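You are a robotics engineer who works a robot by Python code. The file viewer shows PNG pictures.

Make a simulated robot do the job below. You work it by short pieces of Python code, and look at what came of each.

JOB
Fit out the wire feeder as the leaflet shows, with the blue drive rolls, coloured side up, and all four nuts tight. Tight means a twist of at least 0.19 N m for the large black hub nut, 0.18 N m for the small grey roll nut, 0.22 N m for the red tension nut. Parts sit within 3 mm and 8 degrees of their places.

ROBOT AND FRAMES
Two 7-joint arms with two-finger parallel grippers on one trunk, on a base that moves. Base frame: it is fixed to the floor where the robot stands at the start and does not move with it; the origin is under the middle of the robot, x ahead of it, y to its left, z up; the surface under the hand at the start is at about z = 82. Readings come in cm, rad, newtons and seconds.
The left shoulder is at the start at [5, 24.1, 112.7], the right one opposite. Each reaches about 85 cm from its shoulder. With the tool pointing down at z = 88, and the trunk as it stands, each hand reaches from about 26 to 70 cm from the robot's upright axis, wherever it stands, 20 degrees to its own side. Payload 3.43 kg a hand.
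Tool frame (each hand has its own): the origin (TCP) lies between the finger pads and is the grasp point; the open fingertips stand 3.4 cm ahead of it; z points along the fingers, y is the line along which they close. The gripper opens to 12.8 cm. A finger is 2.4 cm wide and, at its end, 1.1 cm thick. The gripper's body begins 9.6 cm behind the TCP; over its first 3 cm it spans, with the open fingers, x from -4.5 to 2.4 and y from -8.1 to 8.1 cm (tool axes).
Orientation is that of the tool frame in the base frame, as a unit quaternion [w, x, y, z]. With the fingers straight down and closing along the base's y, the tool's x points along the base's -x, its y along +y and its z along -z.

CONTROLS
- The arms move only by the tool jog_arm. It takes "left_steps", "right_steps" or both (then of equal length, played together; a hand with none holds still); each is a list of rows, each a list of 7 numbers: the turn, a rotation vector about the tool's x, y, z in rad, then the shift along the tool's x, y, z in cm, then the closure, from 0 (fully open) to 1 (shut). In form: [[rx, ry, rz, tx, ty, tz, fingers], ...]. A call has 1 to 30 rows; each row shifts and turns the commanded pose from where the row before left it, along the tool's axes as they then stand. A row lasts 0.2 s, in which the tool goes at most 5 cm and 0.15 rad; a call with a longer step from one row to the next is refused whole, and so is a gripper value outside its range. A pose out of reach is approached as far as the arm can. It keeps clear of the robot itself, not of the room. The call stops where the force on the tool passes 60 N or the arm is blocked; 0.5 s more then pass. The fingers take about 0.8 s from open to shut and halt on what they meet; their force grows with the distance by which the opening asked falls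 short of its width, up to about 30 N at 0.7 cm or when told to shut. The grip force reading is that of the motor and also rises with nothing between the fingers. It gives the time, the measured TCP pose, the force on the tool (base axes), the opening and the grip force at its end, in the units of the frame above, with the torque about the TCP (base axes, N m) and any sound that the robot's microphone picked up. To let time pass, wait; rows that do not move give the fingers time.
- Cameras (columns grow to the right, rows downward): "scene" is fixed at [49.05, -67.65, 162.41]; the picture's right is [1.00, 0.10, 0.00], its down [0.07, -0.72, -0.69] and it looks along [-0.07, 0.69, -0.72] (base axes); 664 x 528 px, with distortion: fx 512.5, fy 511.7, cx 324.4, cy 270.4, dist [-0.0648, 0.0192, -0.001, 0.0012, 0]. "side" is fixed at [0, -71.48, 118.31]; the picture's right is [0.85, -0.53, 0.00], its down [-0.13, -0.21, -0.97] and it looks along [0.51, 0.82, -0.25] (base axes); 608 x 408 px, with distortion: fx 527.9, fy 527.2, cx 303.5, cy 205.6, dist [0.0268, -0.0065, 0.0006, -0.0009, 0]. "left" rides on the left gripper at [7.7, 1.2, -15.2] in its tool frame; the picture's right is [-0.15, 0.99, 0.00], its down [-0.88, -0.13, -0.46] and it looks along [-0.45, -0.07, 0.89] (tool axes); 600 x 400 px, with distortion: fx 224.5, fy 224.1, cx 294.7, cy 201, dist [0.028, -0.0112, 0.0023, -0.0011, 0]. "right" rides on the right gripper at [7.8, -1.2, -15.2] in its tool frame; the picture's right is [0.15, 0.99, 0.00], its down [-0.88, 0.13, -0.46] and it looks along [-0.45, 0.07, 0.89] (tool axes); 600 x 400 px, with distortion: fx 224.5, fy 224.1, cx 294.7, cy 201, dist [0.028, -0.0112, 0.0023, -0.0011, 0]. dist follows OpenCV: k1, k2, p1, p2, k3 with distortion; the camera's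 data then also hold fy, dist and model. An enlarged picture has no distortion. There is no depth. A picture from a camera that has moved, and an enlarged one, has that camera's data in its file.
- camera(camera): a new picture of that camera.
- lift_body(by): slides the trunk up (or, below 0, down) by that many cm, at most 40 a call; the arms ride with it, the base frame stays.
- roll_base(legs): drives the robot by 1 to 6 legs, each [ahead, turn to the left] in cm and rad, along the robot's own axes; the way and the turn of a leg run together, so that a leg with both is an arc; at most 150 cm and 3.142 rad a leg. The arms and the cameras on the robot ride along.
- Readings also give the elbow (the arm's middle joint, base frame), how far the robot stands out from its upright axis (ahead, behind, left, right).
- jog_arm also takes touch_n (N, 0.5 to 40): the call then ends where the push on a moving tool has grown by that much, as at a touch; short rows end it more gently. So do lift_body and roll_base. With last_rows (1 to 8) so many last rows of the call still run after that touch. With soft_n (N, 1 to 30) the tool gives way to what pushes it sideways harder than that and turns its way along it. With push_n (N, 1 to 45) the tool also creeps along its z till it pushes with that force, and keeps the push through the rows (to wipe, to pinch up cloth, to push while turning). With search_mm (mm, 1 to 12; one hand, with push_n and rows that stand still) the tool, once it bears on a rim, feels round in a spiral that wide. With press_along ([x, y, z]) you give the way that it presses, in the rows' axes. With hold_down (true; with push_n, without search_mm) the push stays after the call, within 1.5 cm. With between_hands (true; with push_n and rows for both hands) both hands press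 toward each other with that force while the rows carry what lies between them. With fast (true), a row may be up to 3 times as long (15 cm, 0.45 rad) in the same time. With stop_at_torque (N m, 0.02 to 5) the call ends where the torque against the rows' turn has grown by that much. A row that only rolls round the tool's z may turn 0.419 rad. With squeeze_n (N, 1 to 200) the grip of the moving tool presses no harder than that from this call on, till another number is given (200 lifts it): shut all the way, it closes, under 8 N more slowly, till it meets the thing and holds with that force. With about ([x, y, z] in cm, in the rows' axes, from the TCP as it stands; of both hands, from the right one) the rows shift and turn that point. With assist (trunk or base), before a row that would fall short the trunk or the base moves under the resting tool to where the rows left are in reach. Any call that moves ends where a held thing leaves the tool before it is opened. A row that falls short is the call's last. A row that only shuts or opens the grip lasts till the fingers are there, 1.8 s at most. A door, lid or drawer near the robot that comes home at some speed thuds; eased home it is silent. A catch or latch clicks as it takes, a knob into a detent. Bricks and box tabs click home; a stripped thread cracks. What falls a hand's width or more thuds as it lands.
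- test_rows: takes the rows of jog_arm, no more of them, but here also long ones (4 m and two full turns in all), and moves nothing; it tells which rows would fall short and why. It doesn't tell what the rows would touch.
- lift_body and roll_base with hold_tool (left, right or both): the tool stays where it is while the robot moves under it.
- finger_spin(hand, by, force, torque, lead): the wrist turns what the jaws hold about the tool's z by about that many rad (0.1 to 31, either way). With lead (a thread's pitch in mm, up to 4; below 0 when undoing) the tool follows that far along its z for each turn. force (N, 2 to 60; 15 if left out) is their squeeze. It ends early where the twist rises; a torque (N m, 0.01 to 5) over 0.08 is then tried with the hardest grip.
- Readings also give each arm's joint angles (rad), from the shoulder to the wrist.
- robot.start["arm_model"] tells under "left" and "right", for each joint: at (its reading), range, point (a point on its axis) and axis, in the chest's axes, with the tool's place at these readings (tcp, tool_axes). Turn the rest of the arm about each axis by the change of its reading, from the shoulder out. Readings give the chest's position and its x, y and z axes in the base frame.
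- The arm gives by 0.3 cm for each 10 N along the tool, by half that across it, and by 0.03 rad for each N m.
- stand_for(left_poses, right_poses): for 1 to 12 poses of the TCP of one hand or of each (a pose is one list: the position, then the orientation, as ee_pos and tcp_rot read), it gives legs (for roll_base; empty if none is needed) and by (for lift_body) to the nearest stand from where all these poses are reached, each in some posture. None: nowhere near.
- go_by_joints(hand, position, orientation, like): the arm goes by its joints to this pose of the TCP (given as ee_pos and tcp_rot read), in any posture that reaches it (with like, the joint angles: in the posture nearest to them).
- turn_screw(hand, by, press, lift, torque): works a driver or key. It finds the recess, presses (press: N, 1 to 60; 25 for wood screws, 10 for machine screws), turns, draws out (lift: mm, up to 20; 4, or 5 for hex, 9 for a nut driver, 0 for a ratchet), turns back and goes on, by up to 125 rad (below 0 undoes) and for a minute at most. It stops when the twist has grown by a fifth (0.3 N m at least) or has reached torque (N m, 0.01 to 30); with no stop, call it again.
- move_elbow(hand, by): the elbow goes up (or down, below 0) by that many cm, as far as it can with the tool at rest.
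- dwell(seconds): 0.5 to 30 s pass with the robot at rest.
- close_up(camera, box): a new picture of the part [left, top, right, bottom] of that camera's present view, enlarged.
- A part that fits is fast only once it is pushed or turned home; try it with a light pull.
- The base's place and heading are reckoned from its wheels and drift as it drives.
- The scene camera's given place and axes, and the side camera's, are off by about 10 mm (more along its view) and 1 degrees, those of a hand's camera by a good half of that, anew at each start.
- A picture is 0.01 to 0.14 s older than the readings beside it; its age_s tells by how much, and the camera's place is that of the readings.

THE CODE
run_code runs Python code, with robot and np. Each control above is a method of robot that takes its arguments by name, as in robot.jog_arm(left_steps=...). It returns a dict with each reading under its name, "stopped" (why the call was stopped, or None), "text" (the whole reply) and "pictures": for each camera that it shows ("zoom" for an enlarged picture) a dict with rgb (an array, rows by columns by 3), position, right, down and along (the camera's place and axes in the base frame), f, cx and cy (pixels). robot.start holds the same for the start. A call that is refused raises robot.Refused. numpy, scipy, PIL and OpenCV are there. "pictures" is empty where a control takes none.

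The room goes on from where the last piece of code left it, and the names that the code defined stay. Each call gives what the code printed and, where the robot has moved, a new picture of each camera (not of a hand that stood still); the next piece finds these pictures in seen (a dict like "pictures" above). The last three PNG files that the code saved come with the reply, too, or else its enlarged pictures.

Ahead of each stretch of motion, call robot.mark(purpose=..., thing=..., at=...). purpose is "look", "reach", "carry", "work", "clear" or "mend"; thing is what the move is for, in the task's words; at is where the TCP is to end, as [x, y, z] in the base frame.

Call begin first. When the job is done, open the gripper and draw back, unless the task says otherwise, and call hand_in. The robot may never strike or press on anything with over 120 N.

Request:
begin()

```text
The code runs in /workdir/runs/start0.
clock: 0.0
left_ee_pos: [43.95, 3.51, 114.7]
left_tcp_rot: [0.0, -0.001, 1.0, 0.0]
left_force: [-0.5, 0.1, 0.0]
left_wrist_torque: [0.0, -0.02, -0.01]
left_gripper_width: 12.79
left_finger_force: 0.0
left_joint angles: [2.054, 0.215, -1.419, 1.3, 1.984, -1.923, 1.199]
left_elbow: [32.09, 28.81, 127.28]
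right_ee_pos: [28.82, -23.59, 114.96]
right_tcp_rot: [0.0, 0.0, 1.0, -0.001]
right_force: [-0.1, -0.3, 0.1]
right_wrist_torque: [0.0, 0.01, 0.0]
right_gripper_width: 12.81
right_finger_force: 0.0
right_joint angles: [-0.058, 2.367, 0.717, 2.044, -0.6, 1.614, -2.313]
right_elbow: [7.75, -44.78, 135.64]
trunk travel left (down, up): [-29.8, 10.3]
robot x, y, heading: [0.19, 0.03, 0.004]
stands out: [48.4, 28.0, 35.3, 52.2]
chest position: [-0.08, 0.04, 112.77]
chest axes: [[1.0, 0.0, 0.0], [0.0, 1.0, 0.0], [0.0, 0.0, 1.0]]
at 0 s; pictures: scene, right, left, side
```

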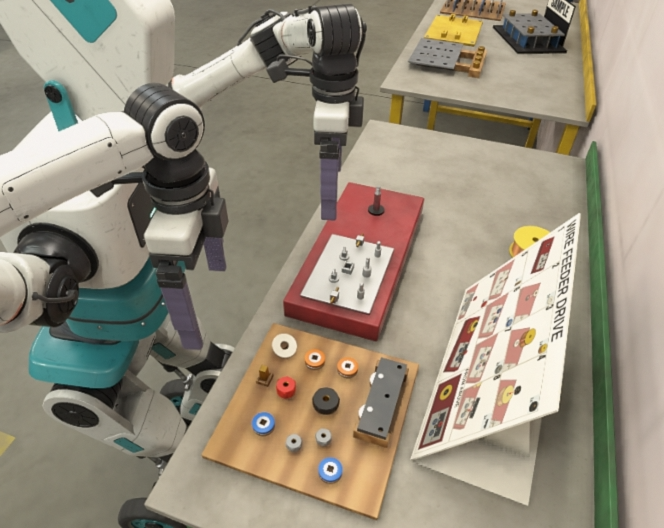

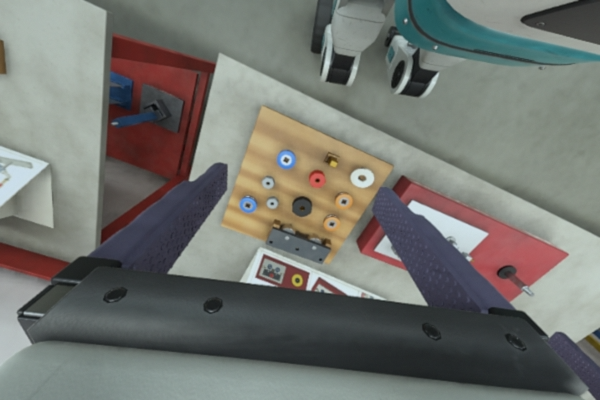

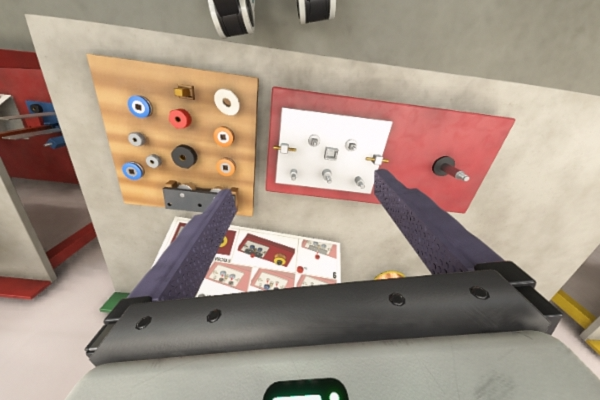

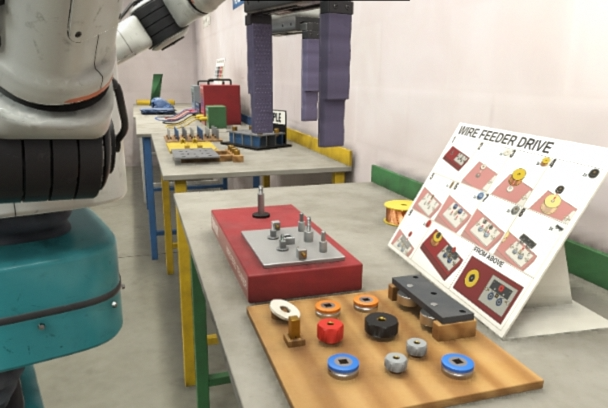

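```python
import numpy as np, cv2
from PIL import Image
print(robot.start.keys())
r=robot.close_up(camera="side", box=[380,110,608,340])
print(r['text']); z=r['pictures']['zoom']; print({k:(v if k!='rgb' else v.shape) for k,v in z.items()})
Image.fromarray(z['rgb']).save('a.png')
r=robot.close_up(camera="scene", box=[400,205,600,480])
z2=r['pictures']['zoom'];print(z2['rgb'].shape)
Image.fromarray(z2['rgb']).save('b.png')
```

```text
dict_keys(['stopped', 'text', 'clock', 'left_ee_pos', 'left_tcp_rot', 'left_force', 'left_wrist_torque', 'left_gripper_width', 'left_finger_force', 'left_joint angles', 'left_elbow', 'right_ee_pos', 'right_tcp_rot', 'right_force', 'right_wrist_torque', 'right_gripper_width', 'right_finger_force', 'right_joint angles', 'right_elbow', 'trunk travel left (down, up)', 'robot x, y, heading', 'stands out', 'chest position', 'chest axes', 'pictures', 'arm_model'])
1.78 times; it has an f, cx and cy of its own
{'position': array([  0.  , -71.48, 118.31]), 'right': array([ 0.8503, -0.5263,  0.    ]), 'down': array([-0.1296, -0.2094, -0.9692]), 'along': array([ 0.5101,  0.8241, -0.2463]), 'f': 940.3, 'cx': 65.6, 'cy': 170.3, 'age_s': 0.098, 'rgb': (410, 608, 3)}
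(524, 664, 3)
at 0 s; pictures: a.png, b.png
```

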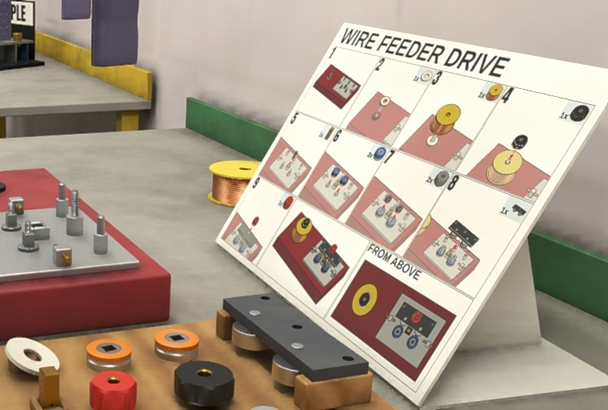

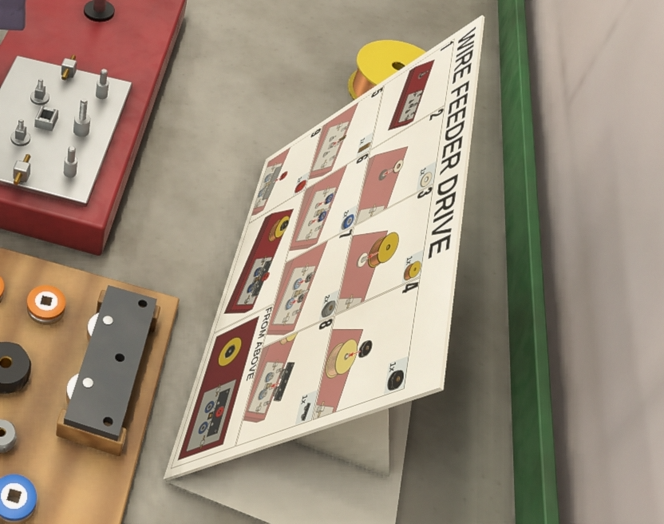

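```python
def cam_arr(p):
    return np.array(p['position'],float), np.array([p['right'],p['down'],p['along']],float)
CAM={'scene':dict(fx=512.5,fy=511.7,cx=324.4,cy=270.4,dist=[-0.0648, 0.0192, -0.001, 0.0012, 0],W=664,H=528),
     'side':dict(fx=527.9,fy=527.2,cx=303.5,cy=205.6,dist=[0.0268, -0.0065, 0.0006, -0.0009, 0],W=608,H=408),
     'left':dict(fx=224.5,fy=224.1,cx=294.7,cy=201,dist=[0.028, -0.0112, 0.0023, -0.0011, 0],W=600,H=400),
     'right':dict(fx=224.5,fy=224.1,cx=294.7,cy=201,dist=[0.028, -0.0112, 0.0023, -0.0011, 0],W=600,H=400)}
def mosaic(cam, box, zoom=6.0):
    """returns an undistorted virtual picture (dict) of the box at the given zoom"""
    C=CAM[cam]; tw=C['W']/zoom; th=C['H']/zoom
    l,t,r_,b=box
    f=C['fx']*zoom
    pts=np.array([[l,t],[r_,t],[l,b],[r_,b]],float)
    K=np.array([[C['fx'],0,C['cx']],[0,C['fy'],C['cy']],[0,0,1]])
    n=cv2.undistortPoints(pts[:,None],K,np.array(C['dist'],float))[:,0]
    x0,y0=n.min(0); x1,y1=n.max(0)
    W=int((x1-x0)*f); H=int((y1-y0)*f); cx=-x0*f; cy=-y0*f
    acc=np.zeros((H,W,3)); wt=np.zeros((H,W))
    nx=max(1,int(np.ceil((r_-l-tw)/(tw*0.8)))+1); ny=max(1,int(np.ceil((b-t-th)/(th*0.8)))+1)
    xs=np.linspace(l,r_-tw,nx) if nx>1 else [(l+r_-tw)/2]
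    ys=np.linspace(t,b-th,ny) if ny>1 else [(t+b-th)/2]
    for x in xs:
        for y in ys:
            x=min(max(x,0),C['W']-tw); y=min(max(y,0),C['H']-th)
            z=robot.close_up(camera=cam, box=[int(round(x)),int(round(y)),int(round(x+tw)),int(round(y+th))])['pictures']['zoom']
            s=f/z['f']
            M=np.array([[s,0,cx-s*z['cx']],[0,s,cy-s*z['cy']]])
            h,w=z['rgb'].shape[:2]
            ww=np.minimum(np.minimum(np.arange(w)+1,w-np.arange(w))[None,:],np.minimum(np.arange(h)+1,h-np.arange(h))[:,None]).astype(np.float32)
            a=cv2.warpAffine(z['rgb'].astype(np.float32),M,(W,H),flags=cv2.INTER_CUBIC,borderMode=cv2.BORDER_REPLICATE)
            m=cv2.warpAffine(ww,M,(W,H))
            acc+=a*m[...,None]; wt+=m
    rgb=np.clip(acc/np.maximum(wt,1e-6)[...,None],0,255).astype(np.uint8)
    return dict(rgb=rgb,f=f,cx=cx,cy=cy,position=z['position'],right=z['right'],down=z['down'],along=z['along'])
mS=mosaic('side',[380,115,608,340]); mC=mosaic('scene',[405,205,590,470])
print(mS['rgb'].shape,mC['rgb'].shape)
Image.fromarray(mS['rgb']).save('a.png');Image.fromarray(mC['rgb']).save('b.png')
```

```text
(1349, 1356, 3) (1629, 1147, 3)
at 0 s; pictures: a.png, b.png
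```

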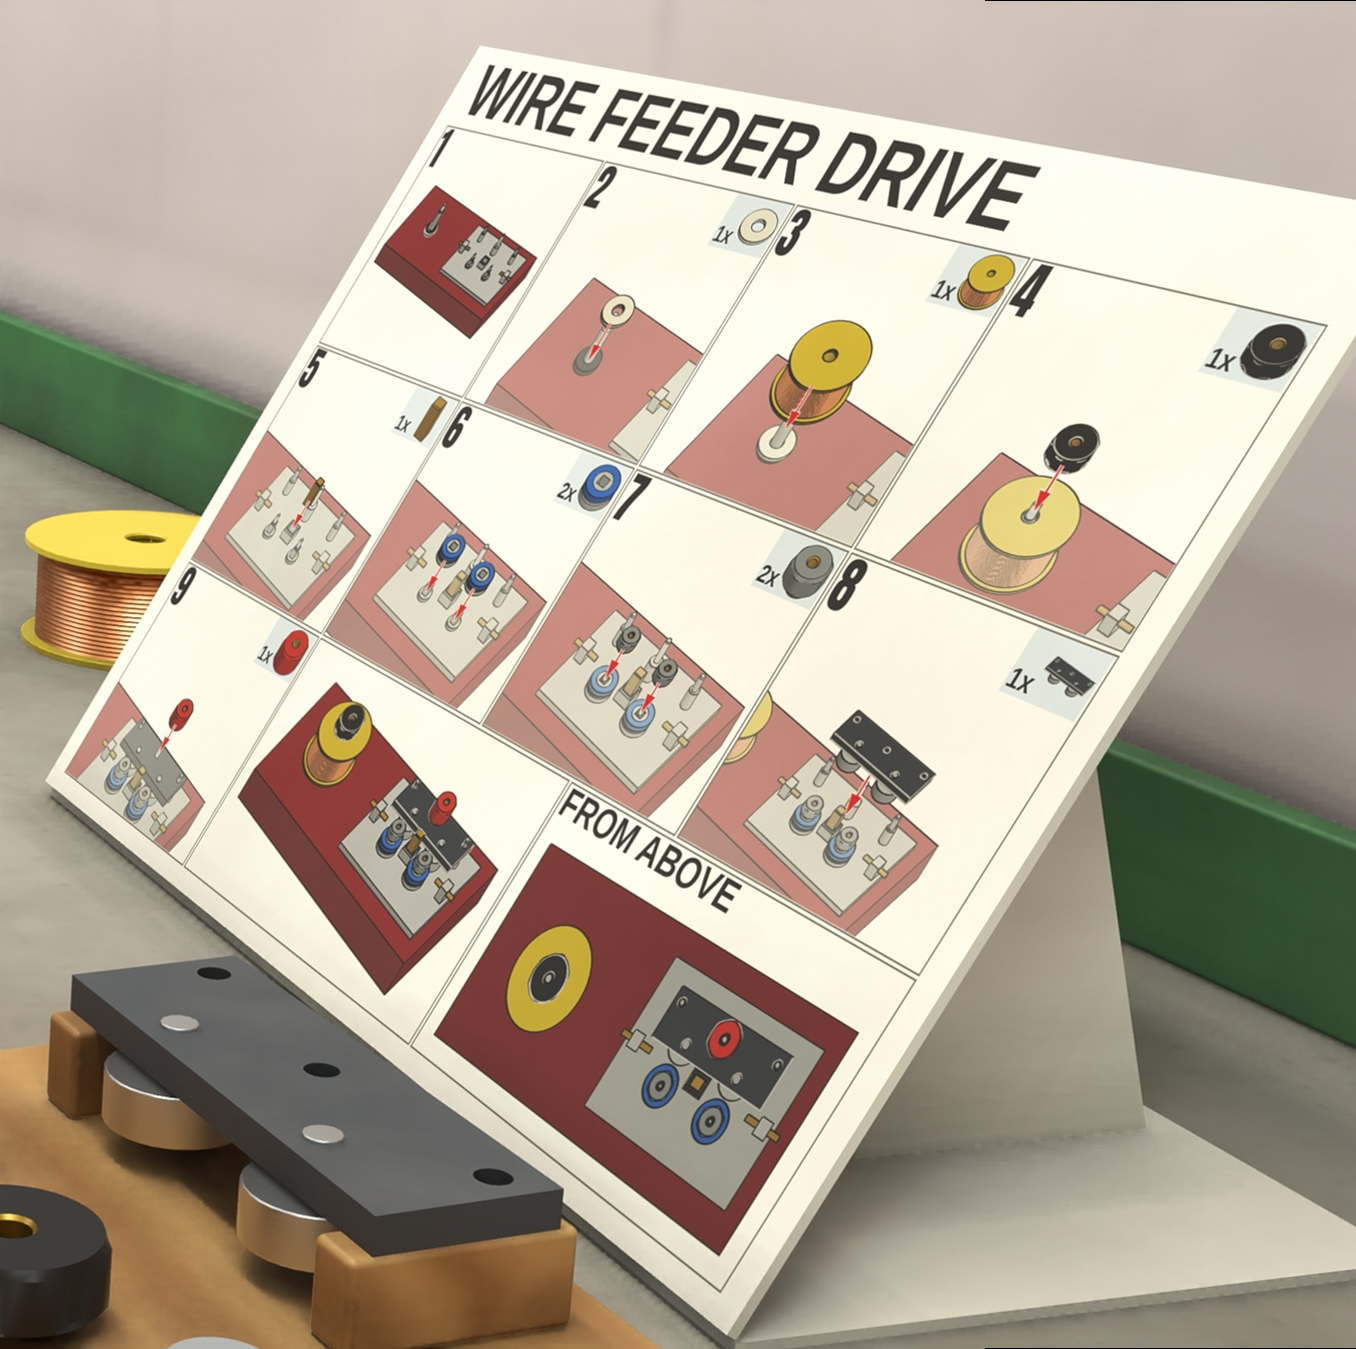

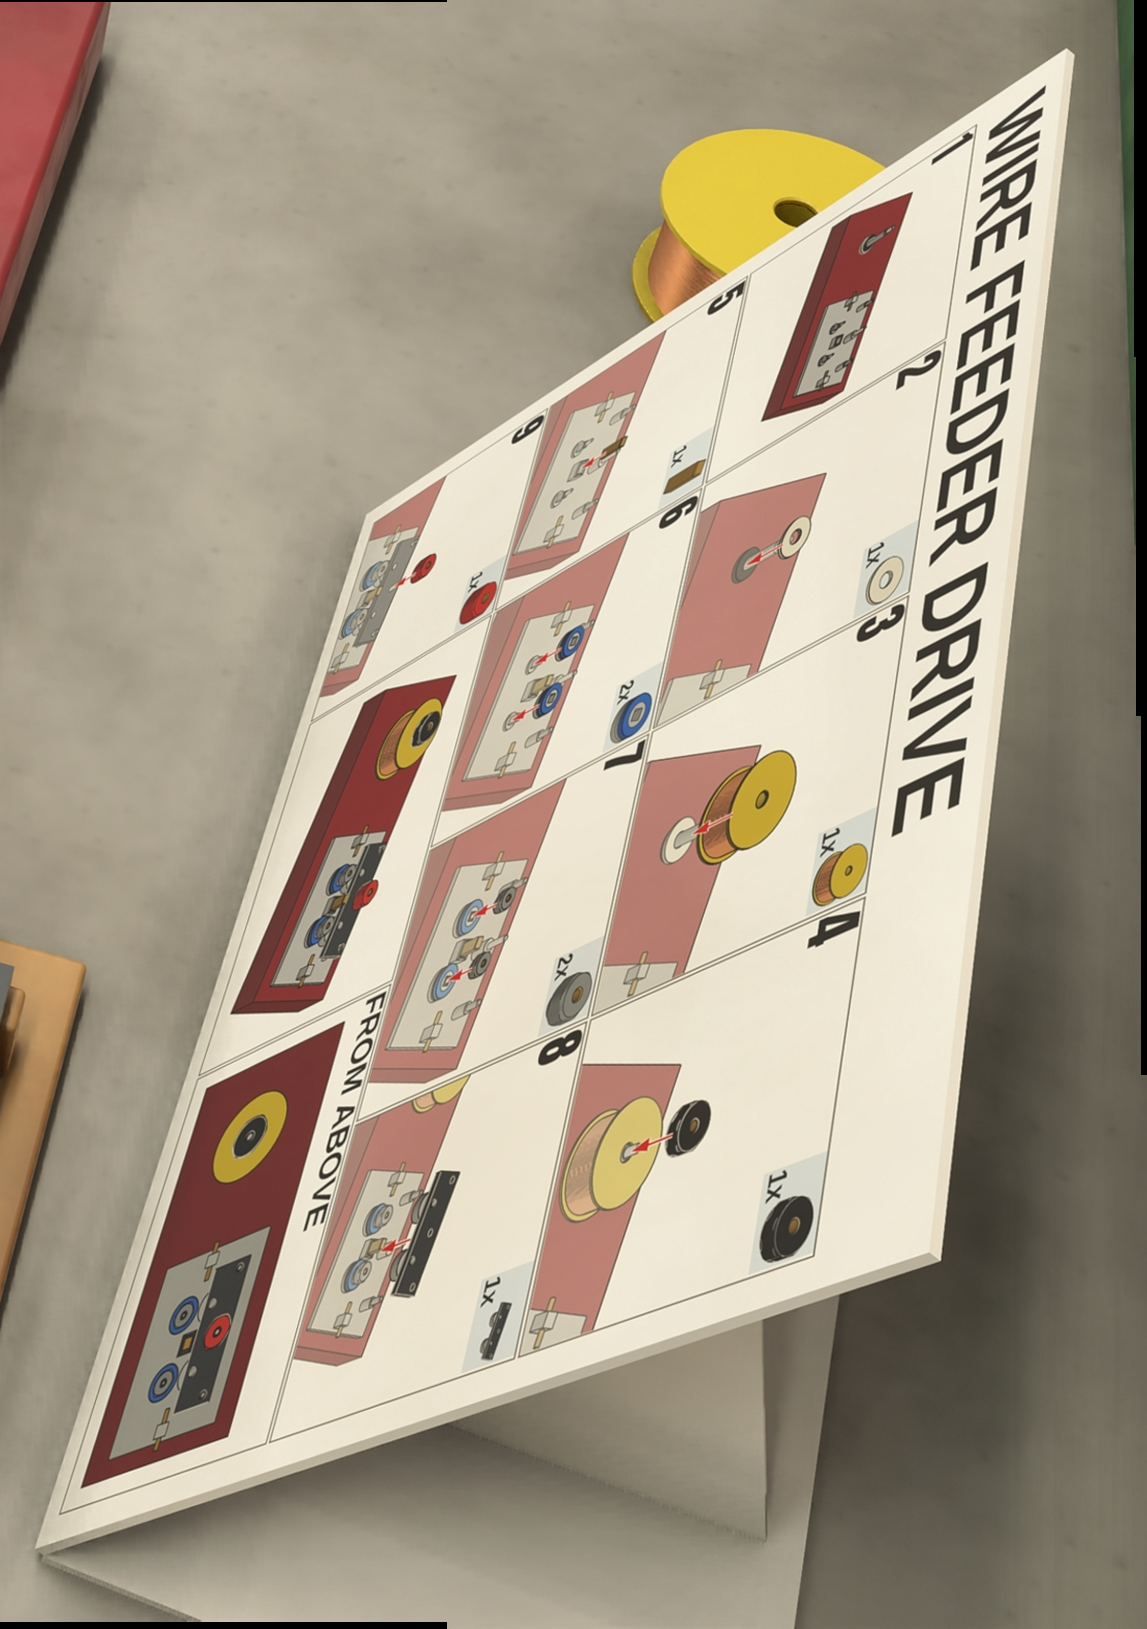

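```python
src=np.float32([[447,127],[1327,325],[722,1290],[65,772]])
H=cv2.getPerspectiveTransform(src,np.float32([[0,0],[1800,0],[1800,1250],[0,1250]]))
Image.fromarray(cv2.warpPerspective(mS['rgb'],H,(1800,1250),flags=cv2.INTER_CUBIC)).save('a.png')
sF=mosaic('side',[200,175,420,310]); sB=mosaic('side',[240,265,550,408])
Image.fromarray(sF['rgb']).save('b.png');Image.fromarray(sB['rgb']).save('c.png')
```

```text
at 0 s; pictures: a.png, b.png, c.png
```

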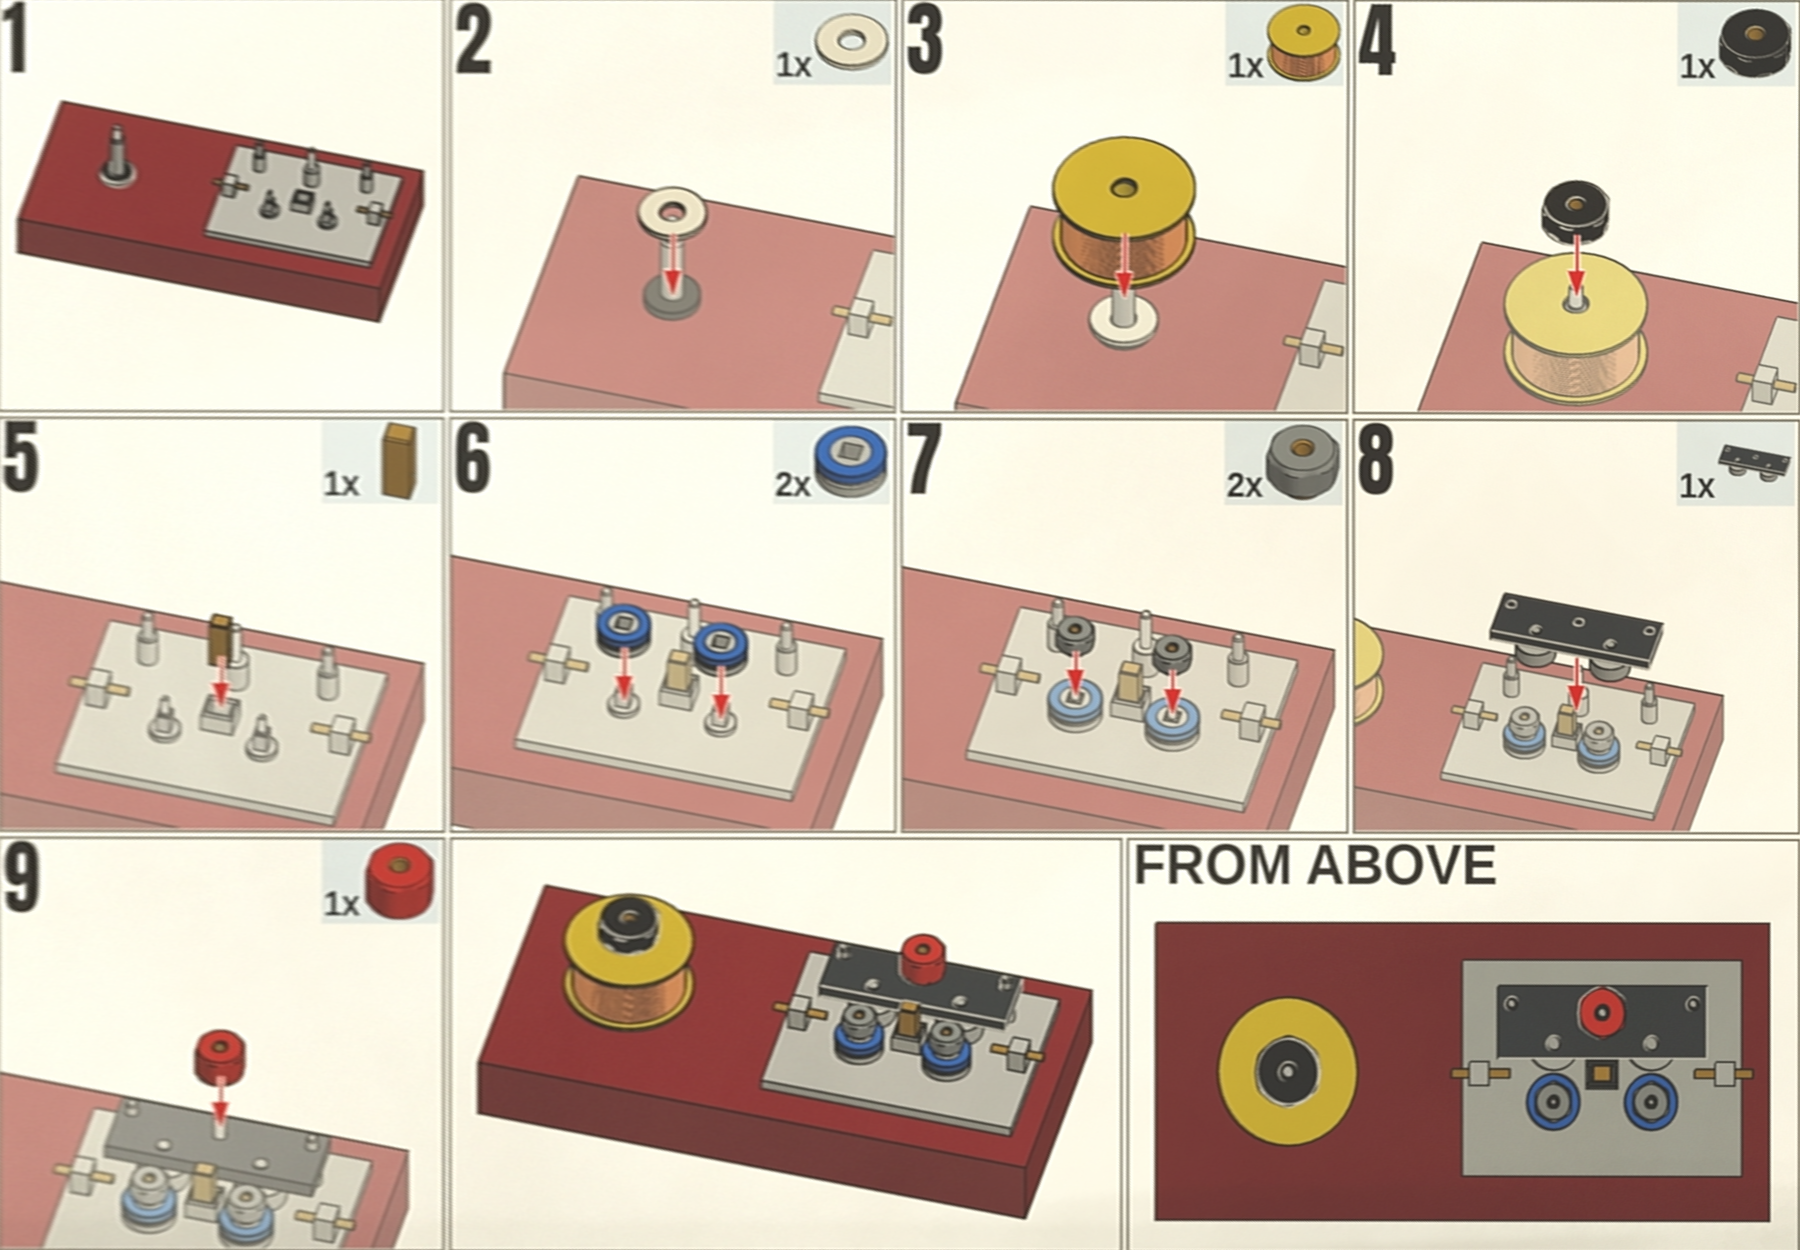

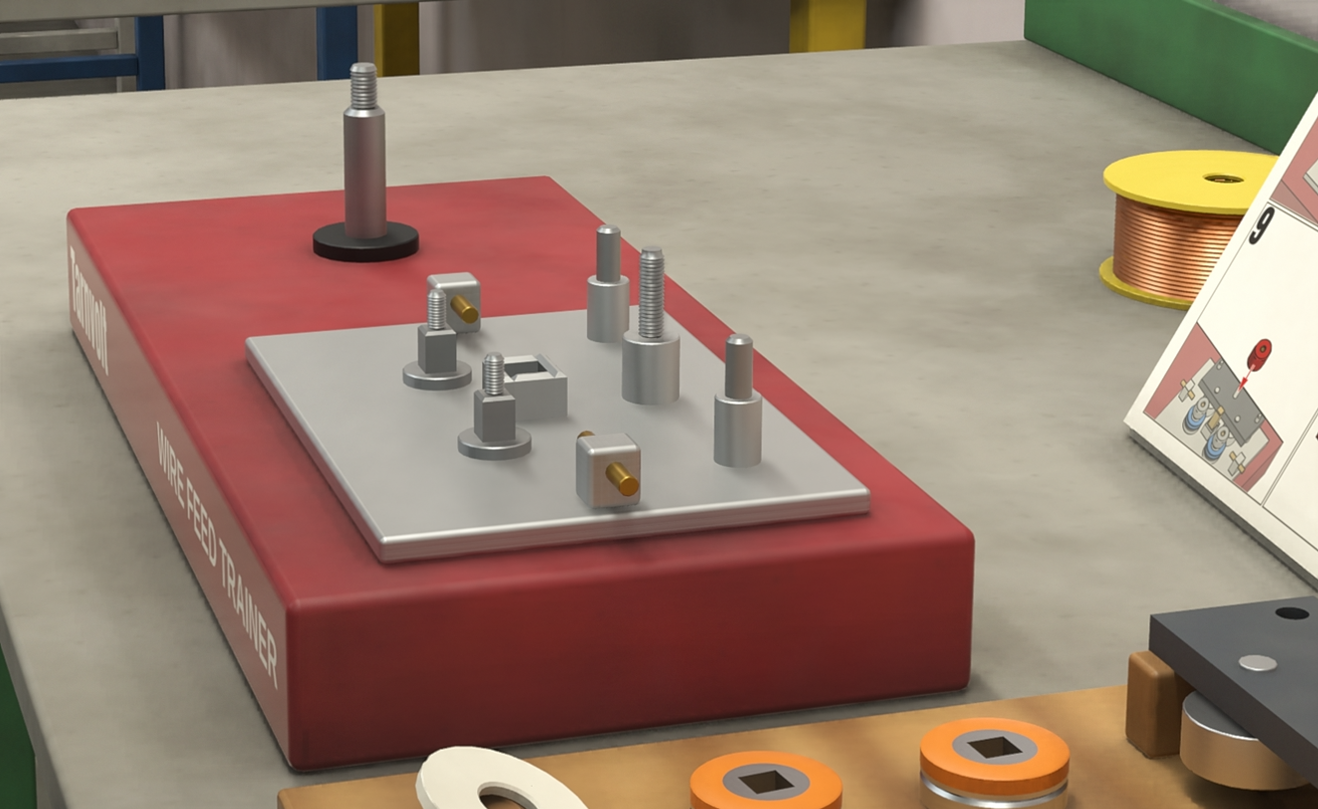

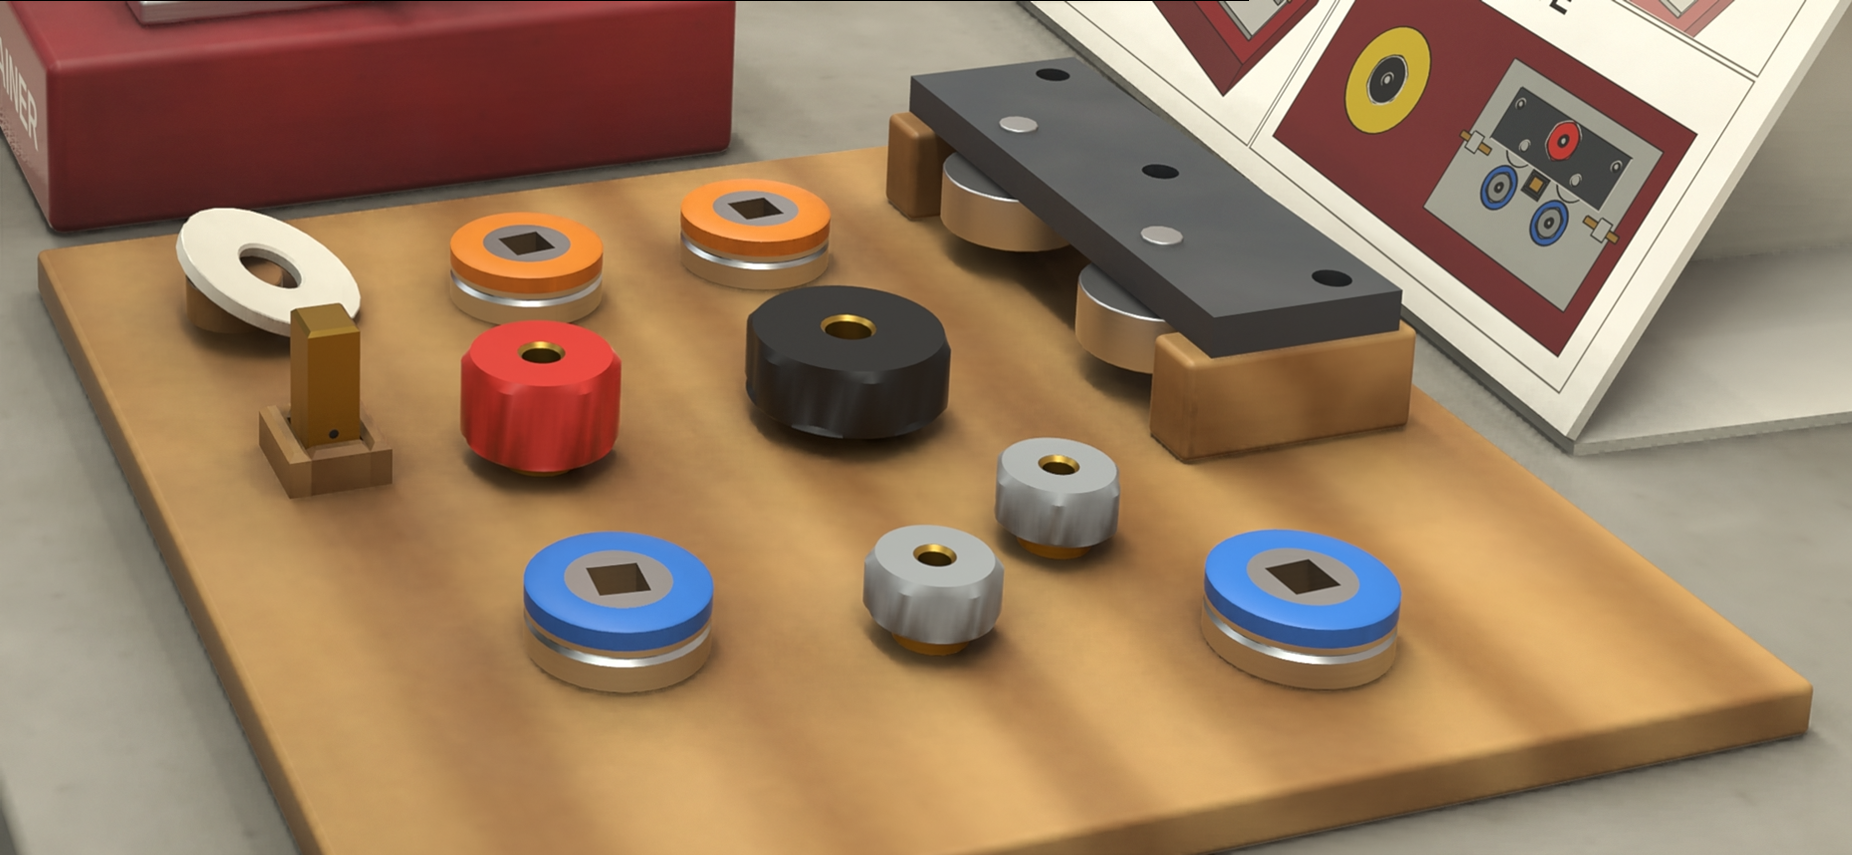

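```python
cF=mosaic('scene',[275,175,435,345]); cB=mosaic('scene',[195,315,425,522])
Image.fromarray(cF['rgb']).save('b.png');Image.fromarray(cB['rgb']).save('c.png')
```

```text
at 0 s; pictures: b.png, c.png
```

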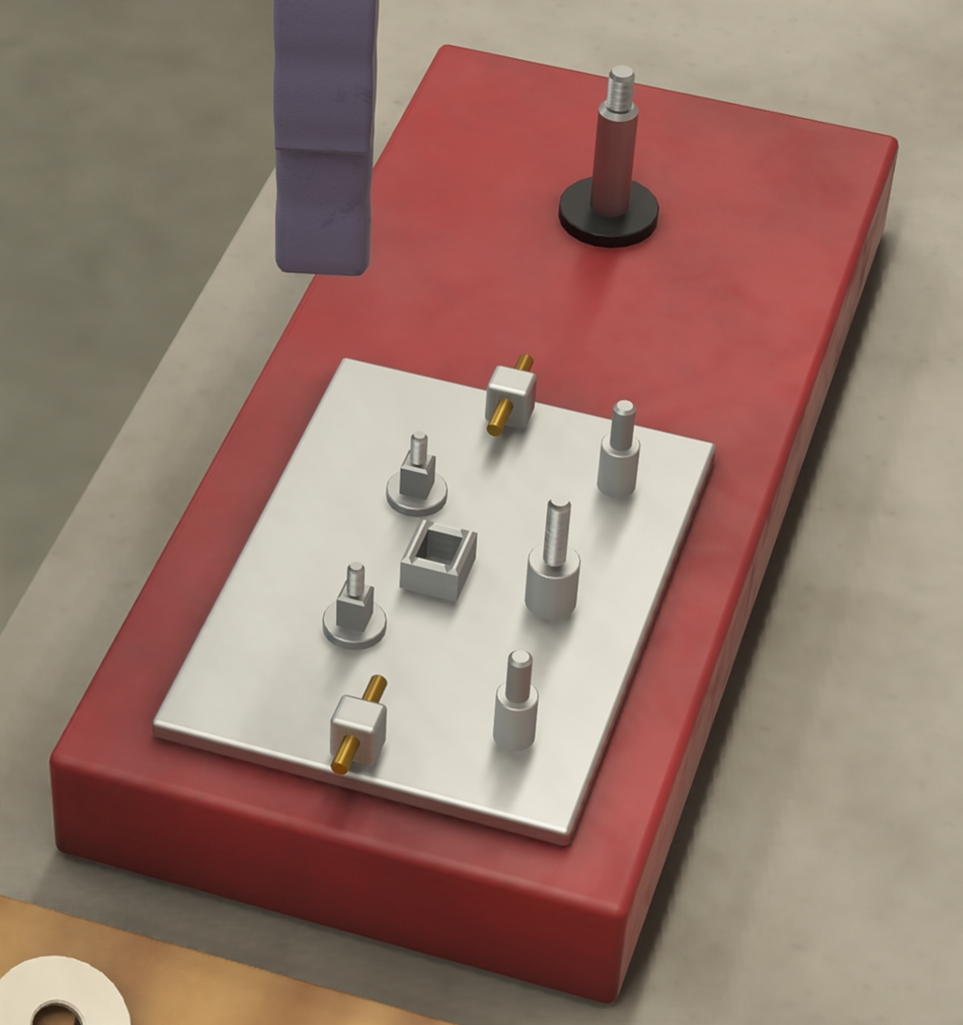

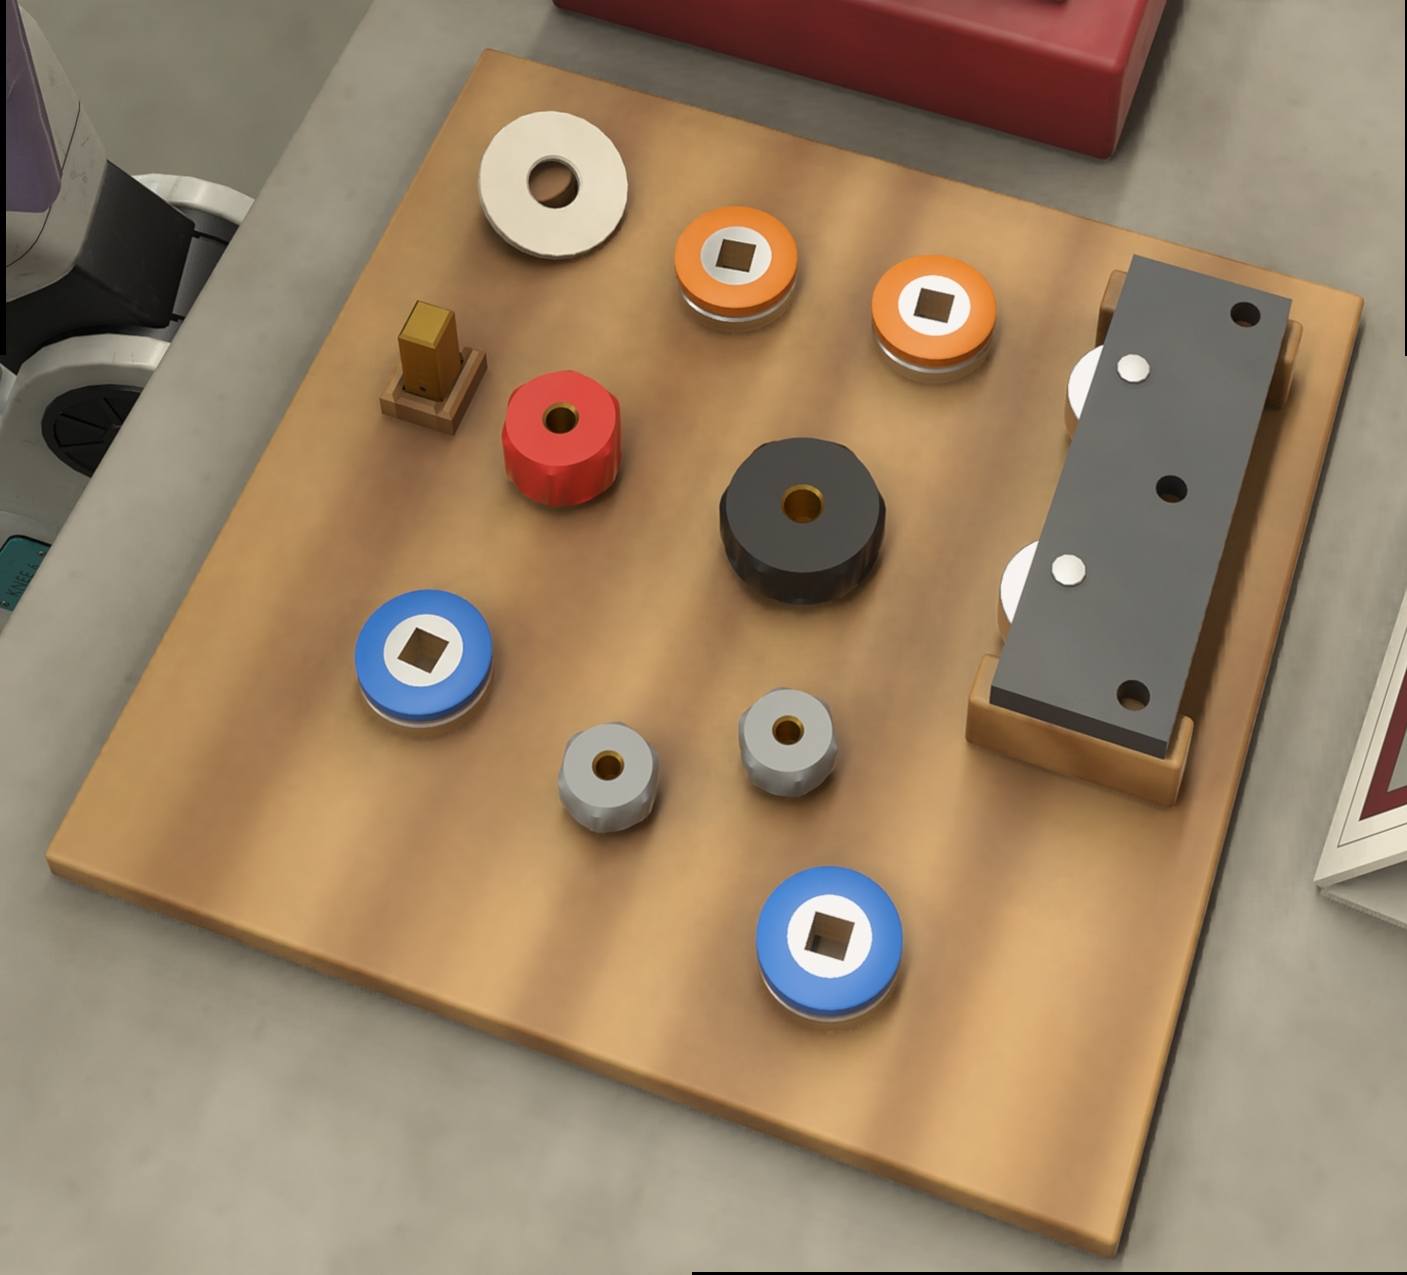

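```python
lF=mosaic('left',[260,75,525,220]); lB=mosaic('left',[80,45,270,225]); rB=mosaic('right',[215,95,400,270])
Image.fromarray(lF['rgb']).save('a.png');Image.fromarray(lB['rgb']).save('b.png');Image.fromarray(rB['rgb']).save('c.png')
print(robot.start['arm_model'])
for k,p in robot.start['pictures'].items(): print(k,{a:b for a,b in p.items() if a!='rgb'})
```

```text
{'left': {'at': [2.05513, 0.21468, -1.41878, 1.30079, 1.98409, -1.92283, 1.19922], 'range': [[-1.15192, 2.96706], [-0.40143, 2.56563], [-2.56563, 2.56563], [0.03491, 2.51327], [-2.86234, 2.86234], [-2.00713, 2.00713], [-3.00197, 3.00197]], 'point': [[5.0, 17.67, 0.0], [5.0, 24.11, 0.0], [13.04, 26.1, 4.23], [32.04, 28.79, 14.56], [36.93, 21.32, 18.63], [43.91, 3.5, 25.67], [43.91, 3.49, 20.17]], 'axis': [[0.0, -1.0, 0.0], [-0.4656, 0.0, 0.885], [-0.8647, -0.2131, -0.4549], [0.4887, -0.148, -0.8598], [-0.3423, 0.874, -0.345], [-0.9312, -0.3645, 0.0005], [0.0004, 0.0003, 1.0]], 'slides': [False, False, False, False, False, False, False], 'tcp': [43.9, 3.49, 2.07], 'tool_axes': [[-1.0, -0.0016, 0.0004], [-0.0016, 1.0, -0.0003], [-0.0004, -0.0003, -1.0]]}, 'right': {'at': [-0.05707, 2.36632, 0.71663, 2.0443, -0.60039, 1.6153, -2.31221], 'range': [[-1.15192, 2.96706], [-0.40143, 2.56563], [-2.56563, 2.56563], [0.03491, 2.51327], [-2.86234, 2.86234], [-2.00713, 2.00713], [-3.00197, 3.00197]], 'point': [[5.0, -17.68, 0.0], [5.0, -24.12, 0.0], [5.38, -30.62, 6.63], [7.82, -44.87, 22.94], [15.08, -38.62, 25.02], [28.85, -23.59, 25.94], [28.85, -23.59, 20.44]], 'axis': [[0.0, -1.0, 0.0], [-0.9984, 0.0, 0.057], [0.0407, -0.6999, 0.7131], [-0.6257, 0.5386, 0.5643], [0.6747, 0.7367, 0.045], [-0.7374, 0.6754, 0.0], [0.0004, 0.0004, -1.0]], 'slides': [False, False, False, False, False, False, False], 'tcp': [28.86,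 -23.58, 2.34], 'tool_axes': [[-1.0, 0.0001, -0.0004], [0.0001, 1.0, 0.0004], [0.0004, 0.0004, -1.0]]}}
scene {'position': array([ 49.05, -67.65, 162.41]), 'right': array([0.9951, 0.0984, 0.    ]), 'down': array([ 0.0708, -0.7162, -0.6943]), 'along': array([-0.0683,  0.691 , -0.7197]), 'f': 512.5, 'cx': 324.4, 'cy': 270.4, 'fy': 511.7, 'dist': array([-0.0648,  0.0192, -0.001 ,  0.0012,  0.    ]), 'model': 'radial', 'age_s': 0.093}
right {'position': array([ 21.1 , -24.67, 130.04]), 'right': array([-1.469e-01,  9.891e-01,  7.000e-04]), 'down': array([0.8804, 0.1304, 0.456 ]), 'along': array([ 0.451 ,  0.0676, -0.89  ]), 'f': 224.5, 'cx': 294.7, 'cy': 201.0, 'fy': 224.1, 'dist': array([ 0.028 , -0.0112,  0.0023, -0.0011,  0.    ]), 'model': 'radial', 'age_s': 0.119}
left {'position': array([ 35.96,   4.58, 130.04]), 'right': array([ 1.453e-01,  9.894e-01, -8.000e-04]), 'down': array([ 0.8805, -0.1289,  0.4562]), 'along': array([ 0.4512, -0.0669, -0.8899]), 'f': 224.5, 'cx': 294.7, 'cy': 201.0, 'fy': 224.1, 'dist': array([ 0.028 , -0.0112,  0.0023, -0.0011,  0.    ]), 'model': 'radial', 'age_s': 0.118}
side {'position': array([  0.  , -71.48, 118.31]), 'right': array([ 0.8503, -0.5263,  0.    ]), 'down': array([-0.1296, -0.2094, -0.9692]), 'along': array([ 0.5101,  0.8241, -0.2463]), 'f': 527.9, 'cx': 303.5, 'cy': 205.6, 'fy': 527.2, 'dist': array([ 0.0268, -0.0065,  0.0006, -0.0009,  0.    ]), 'model': 'radial', 'age_s': 0.098}
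at 0 s; pictures: a.png, b.png, c.png
```

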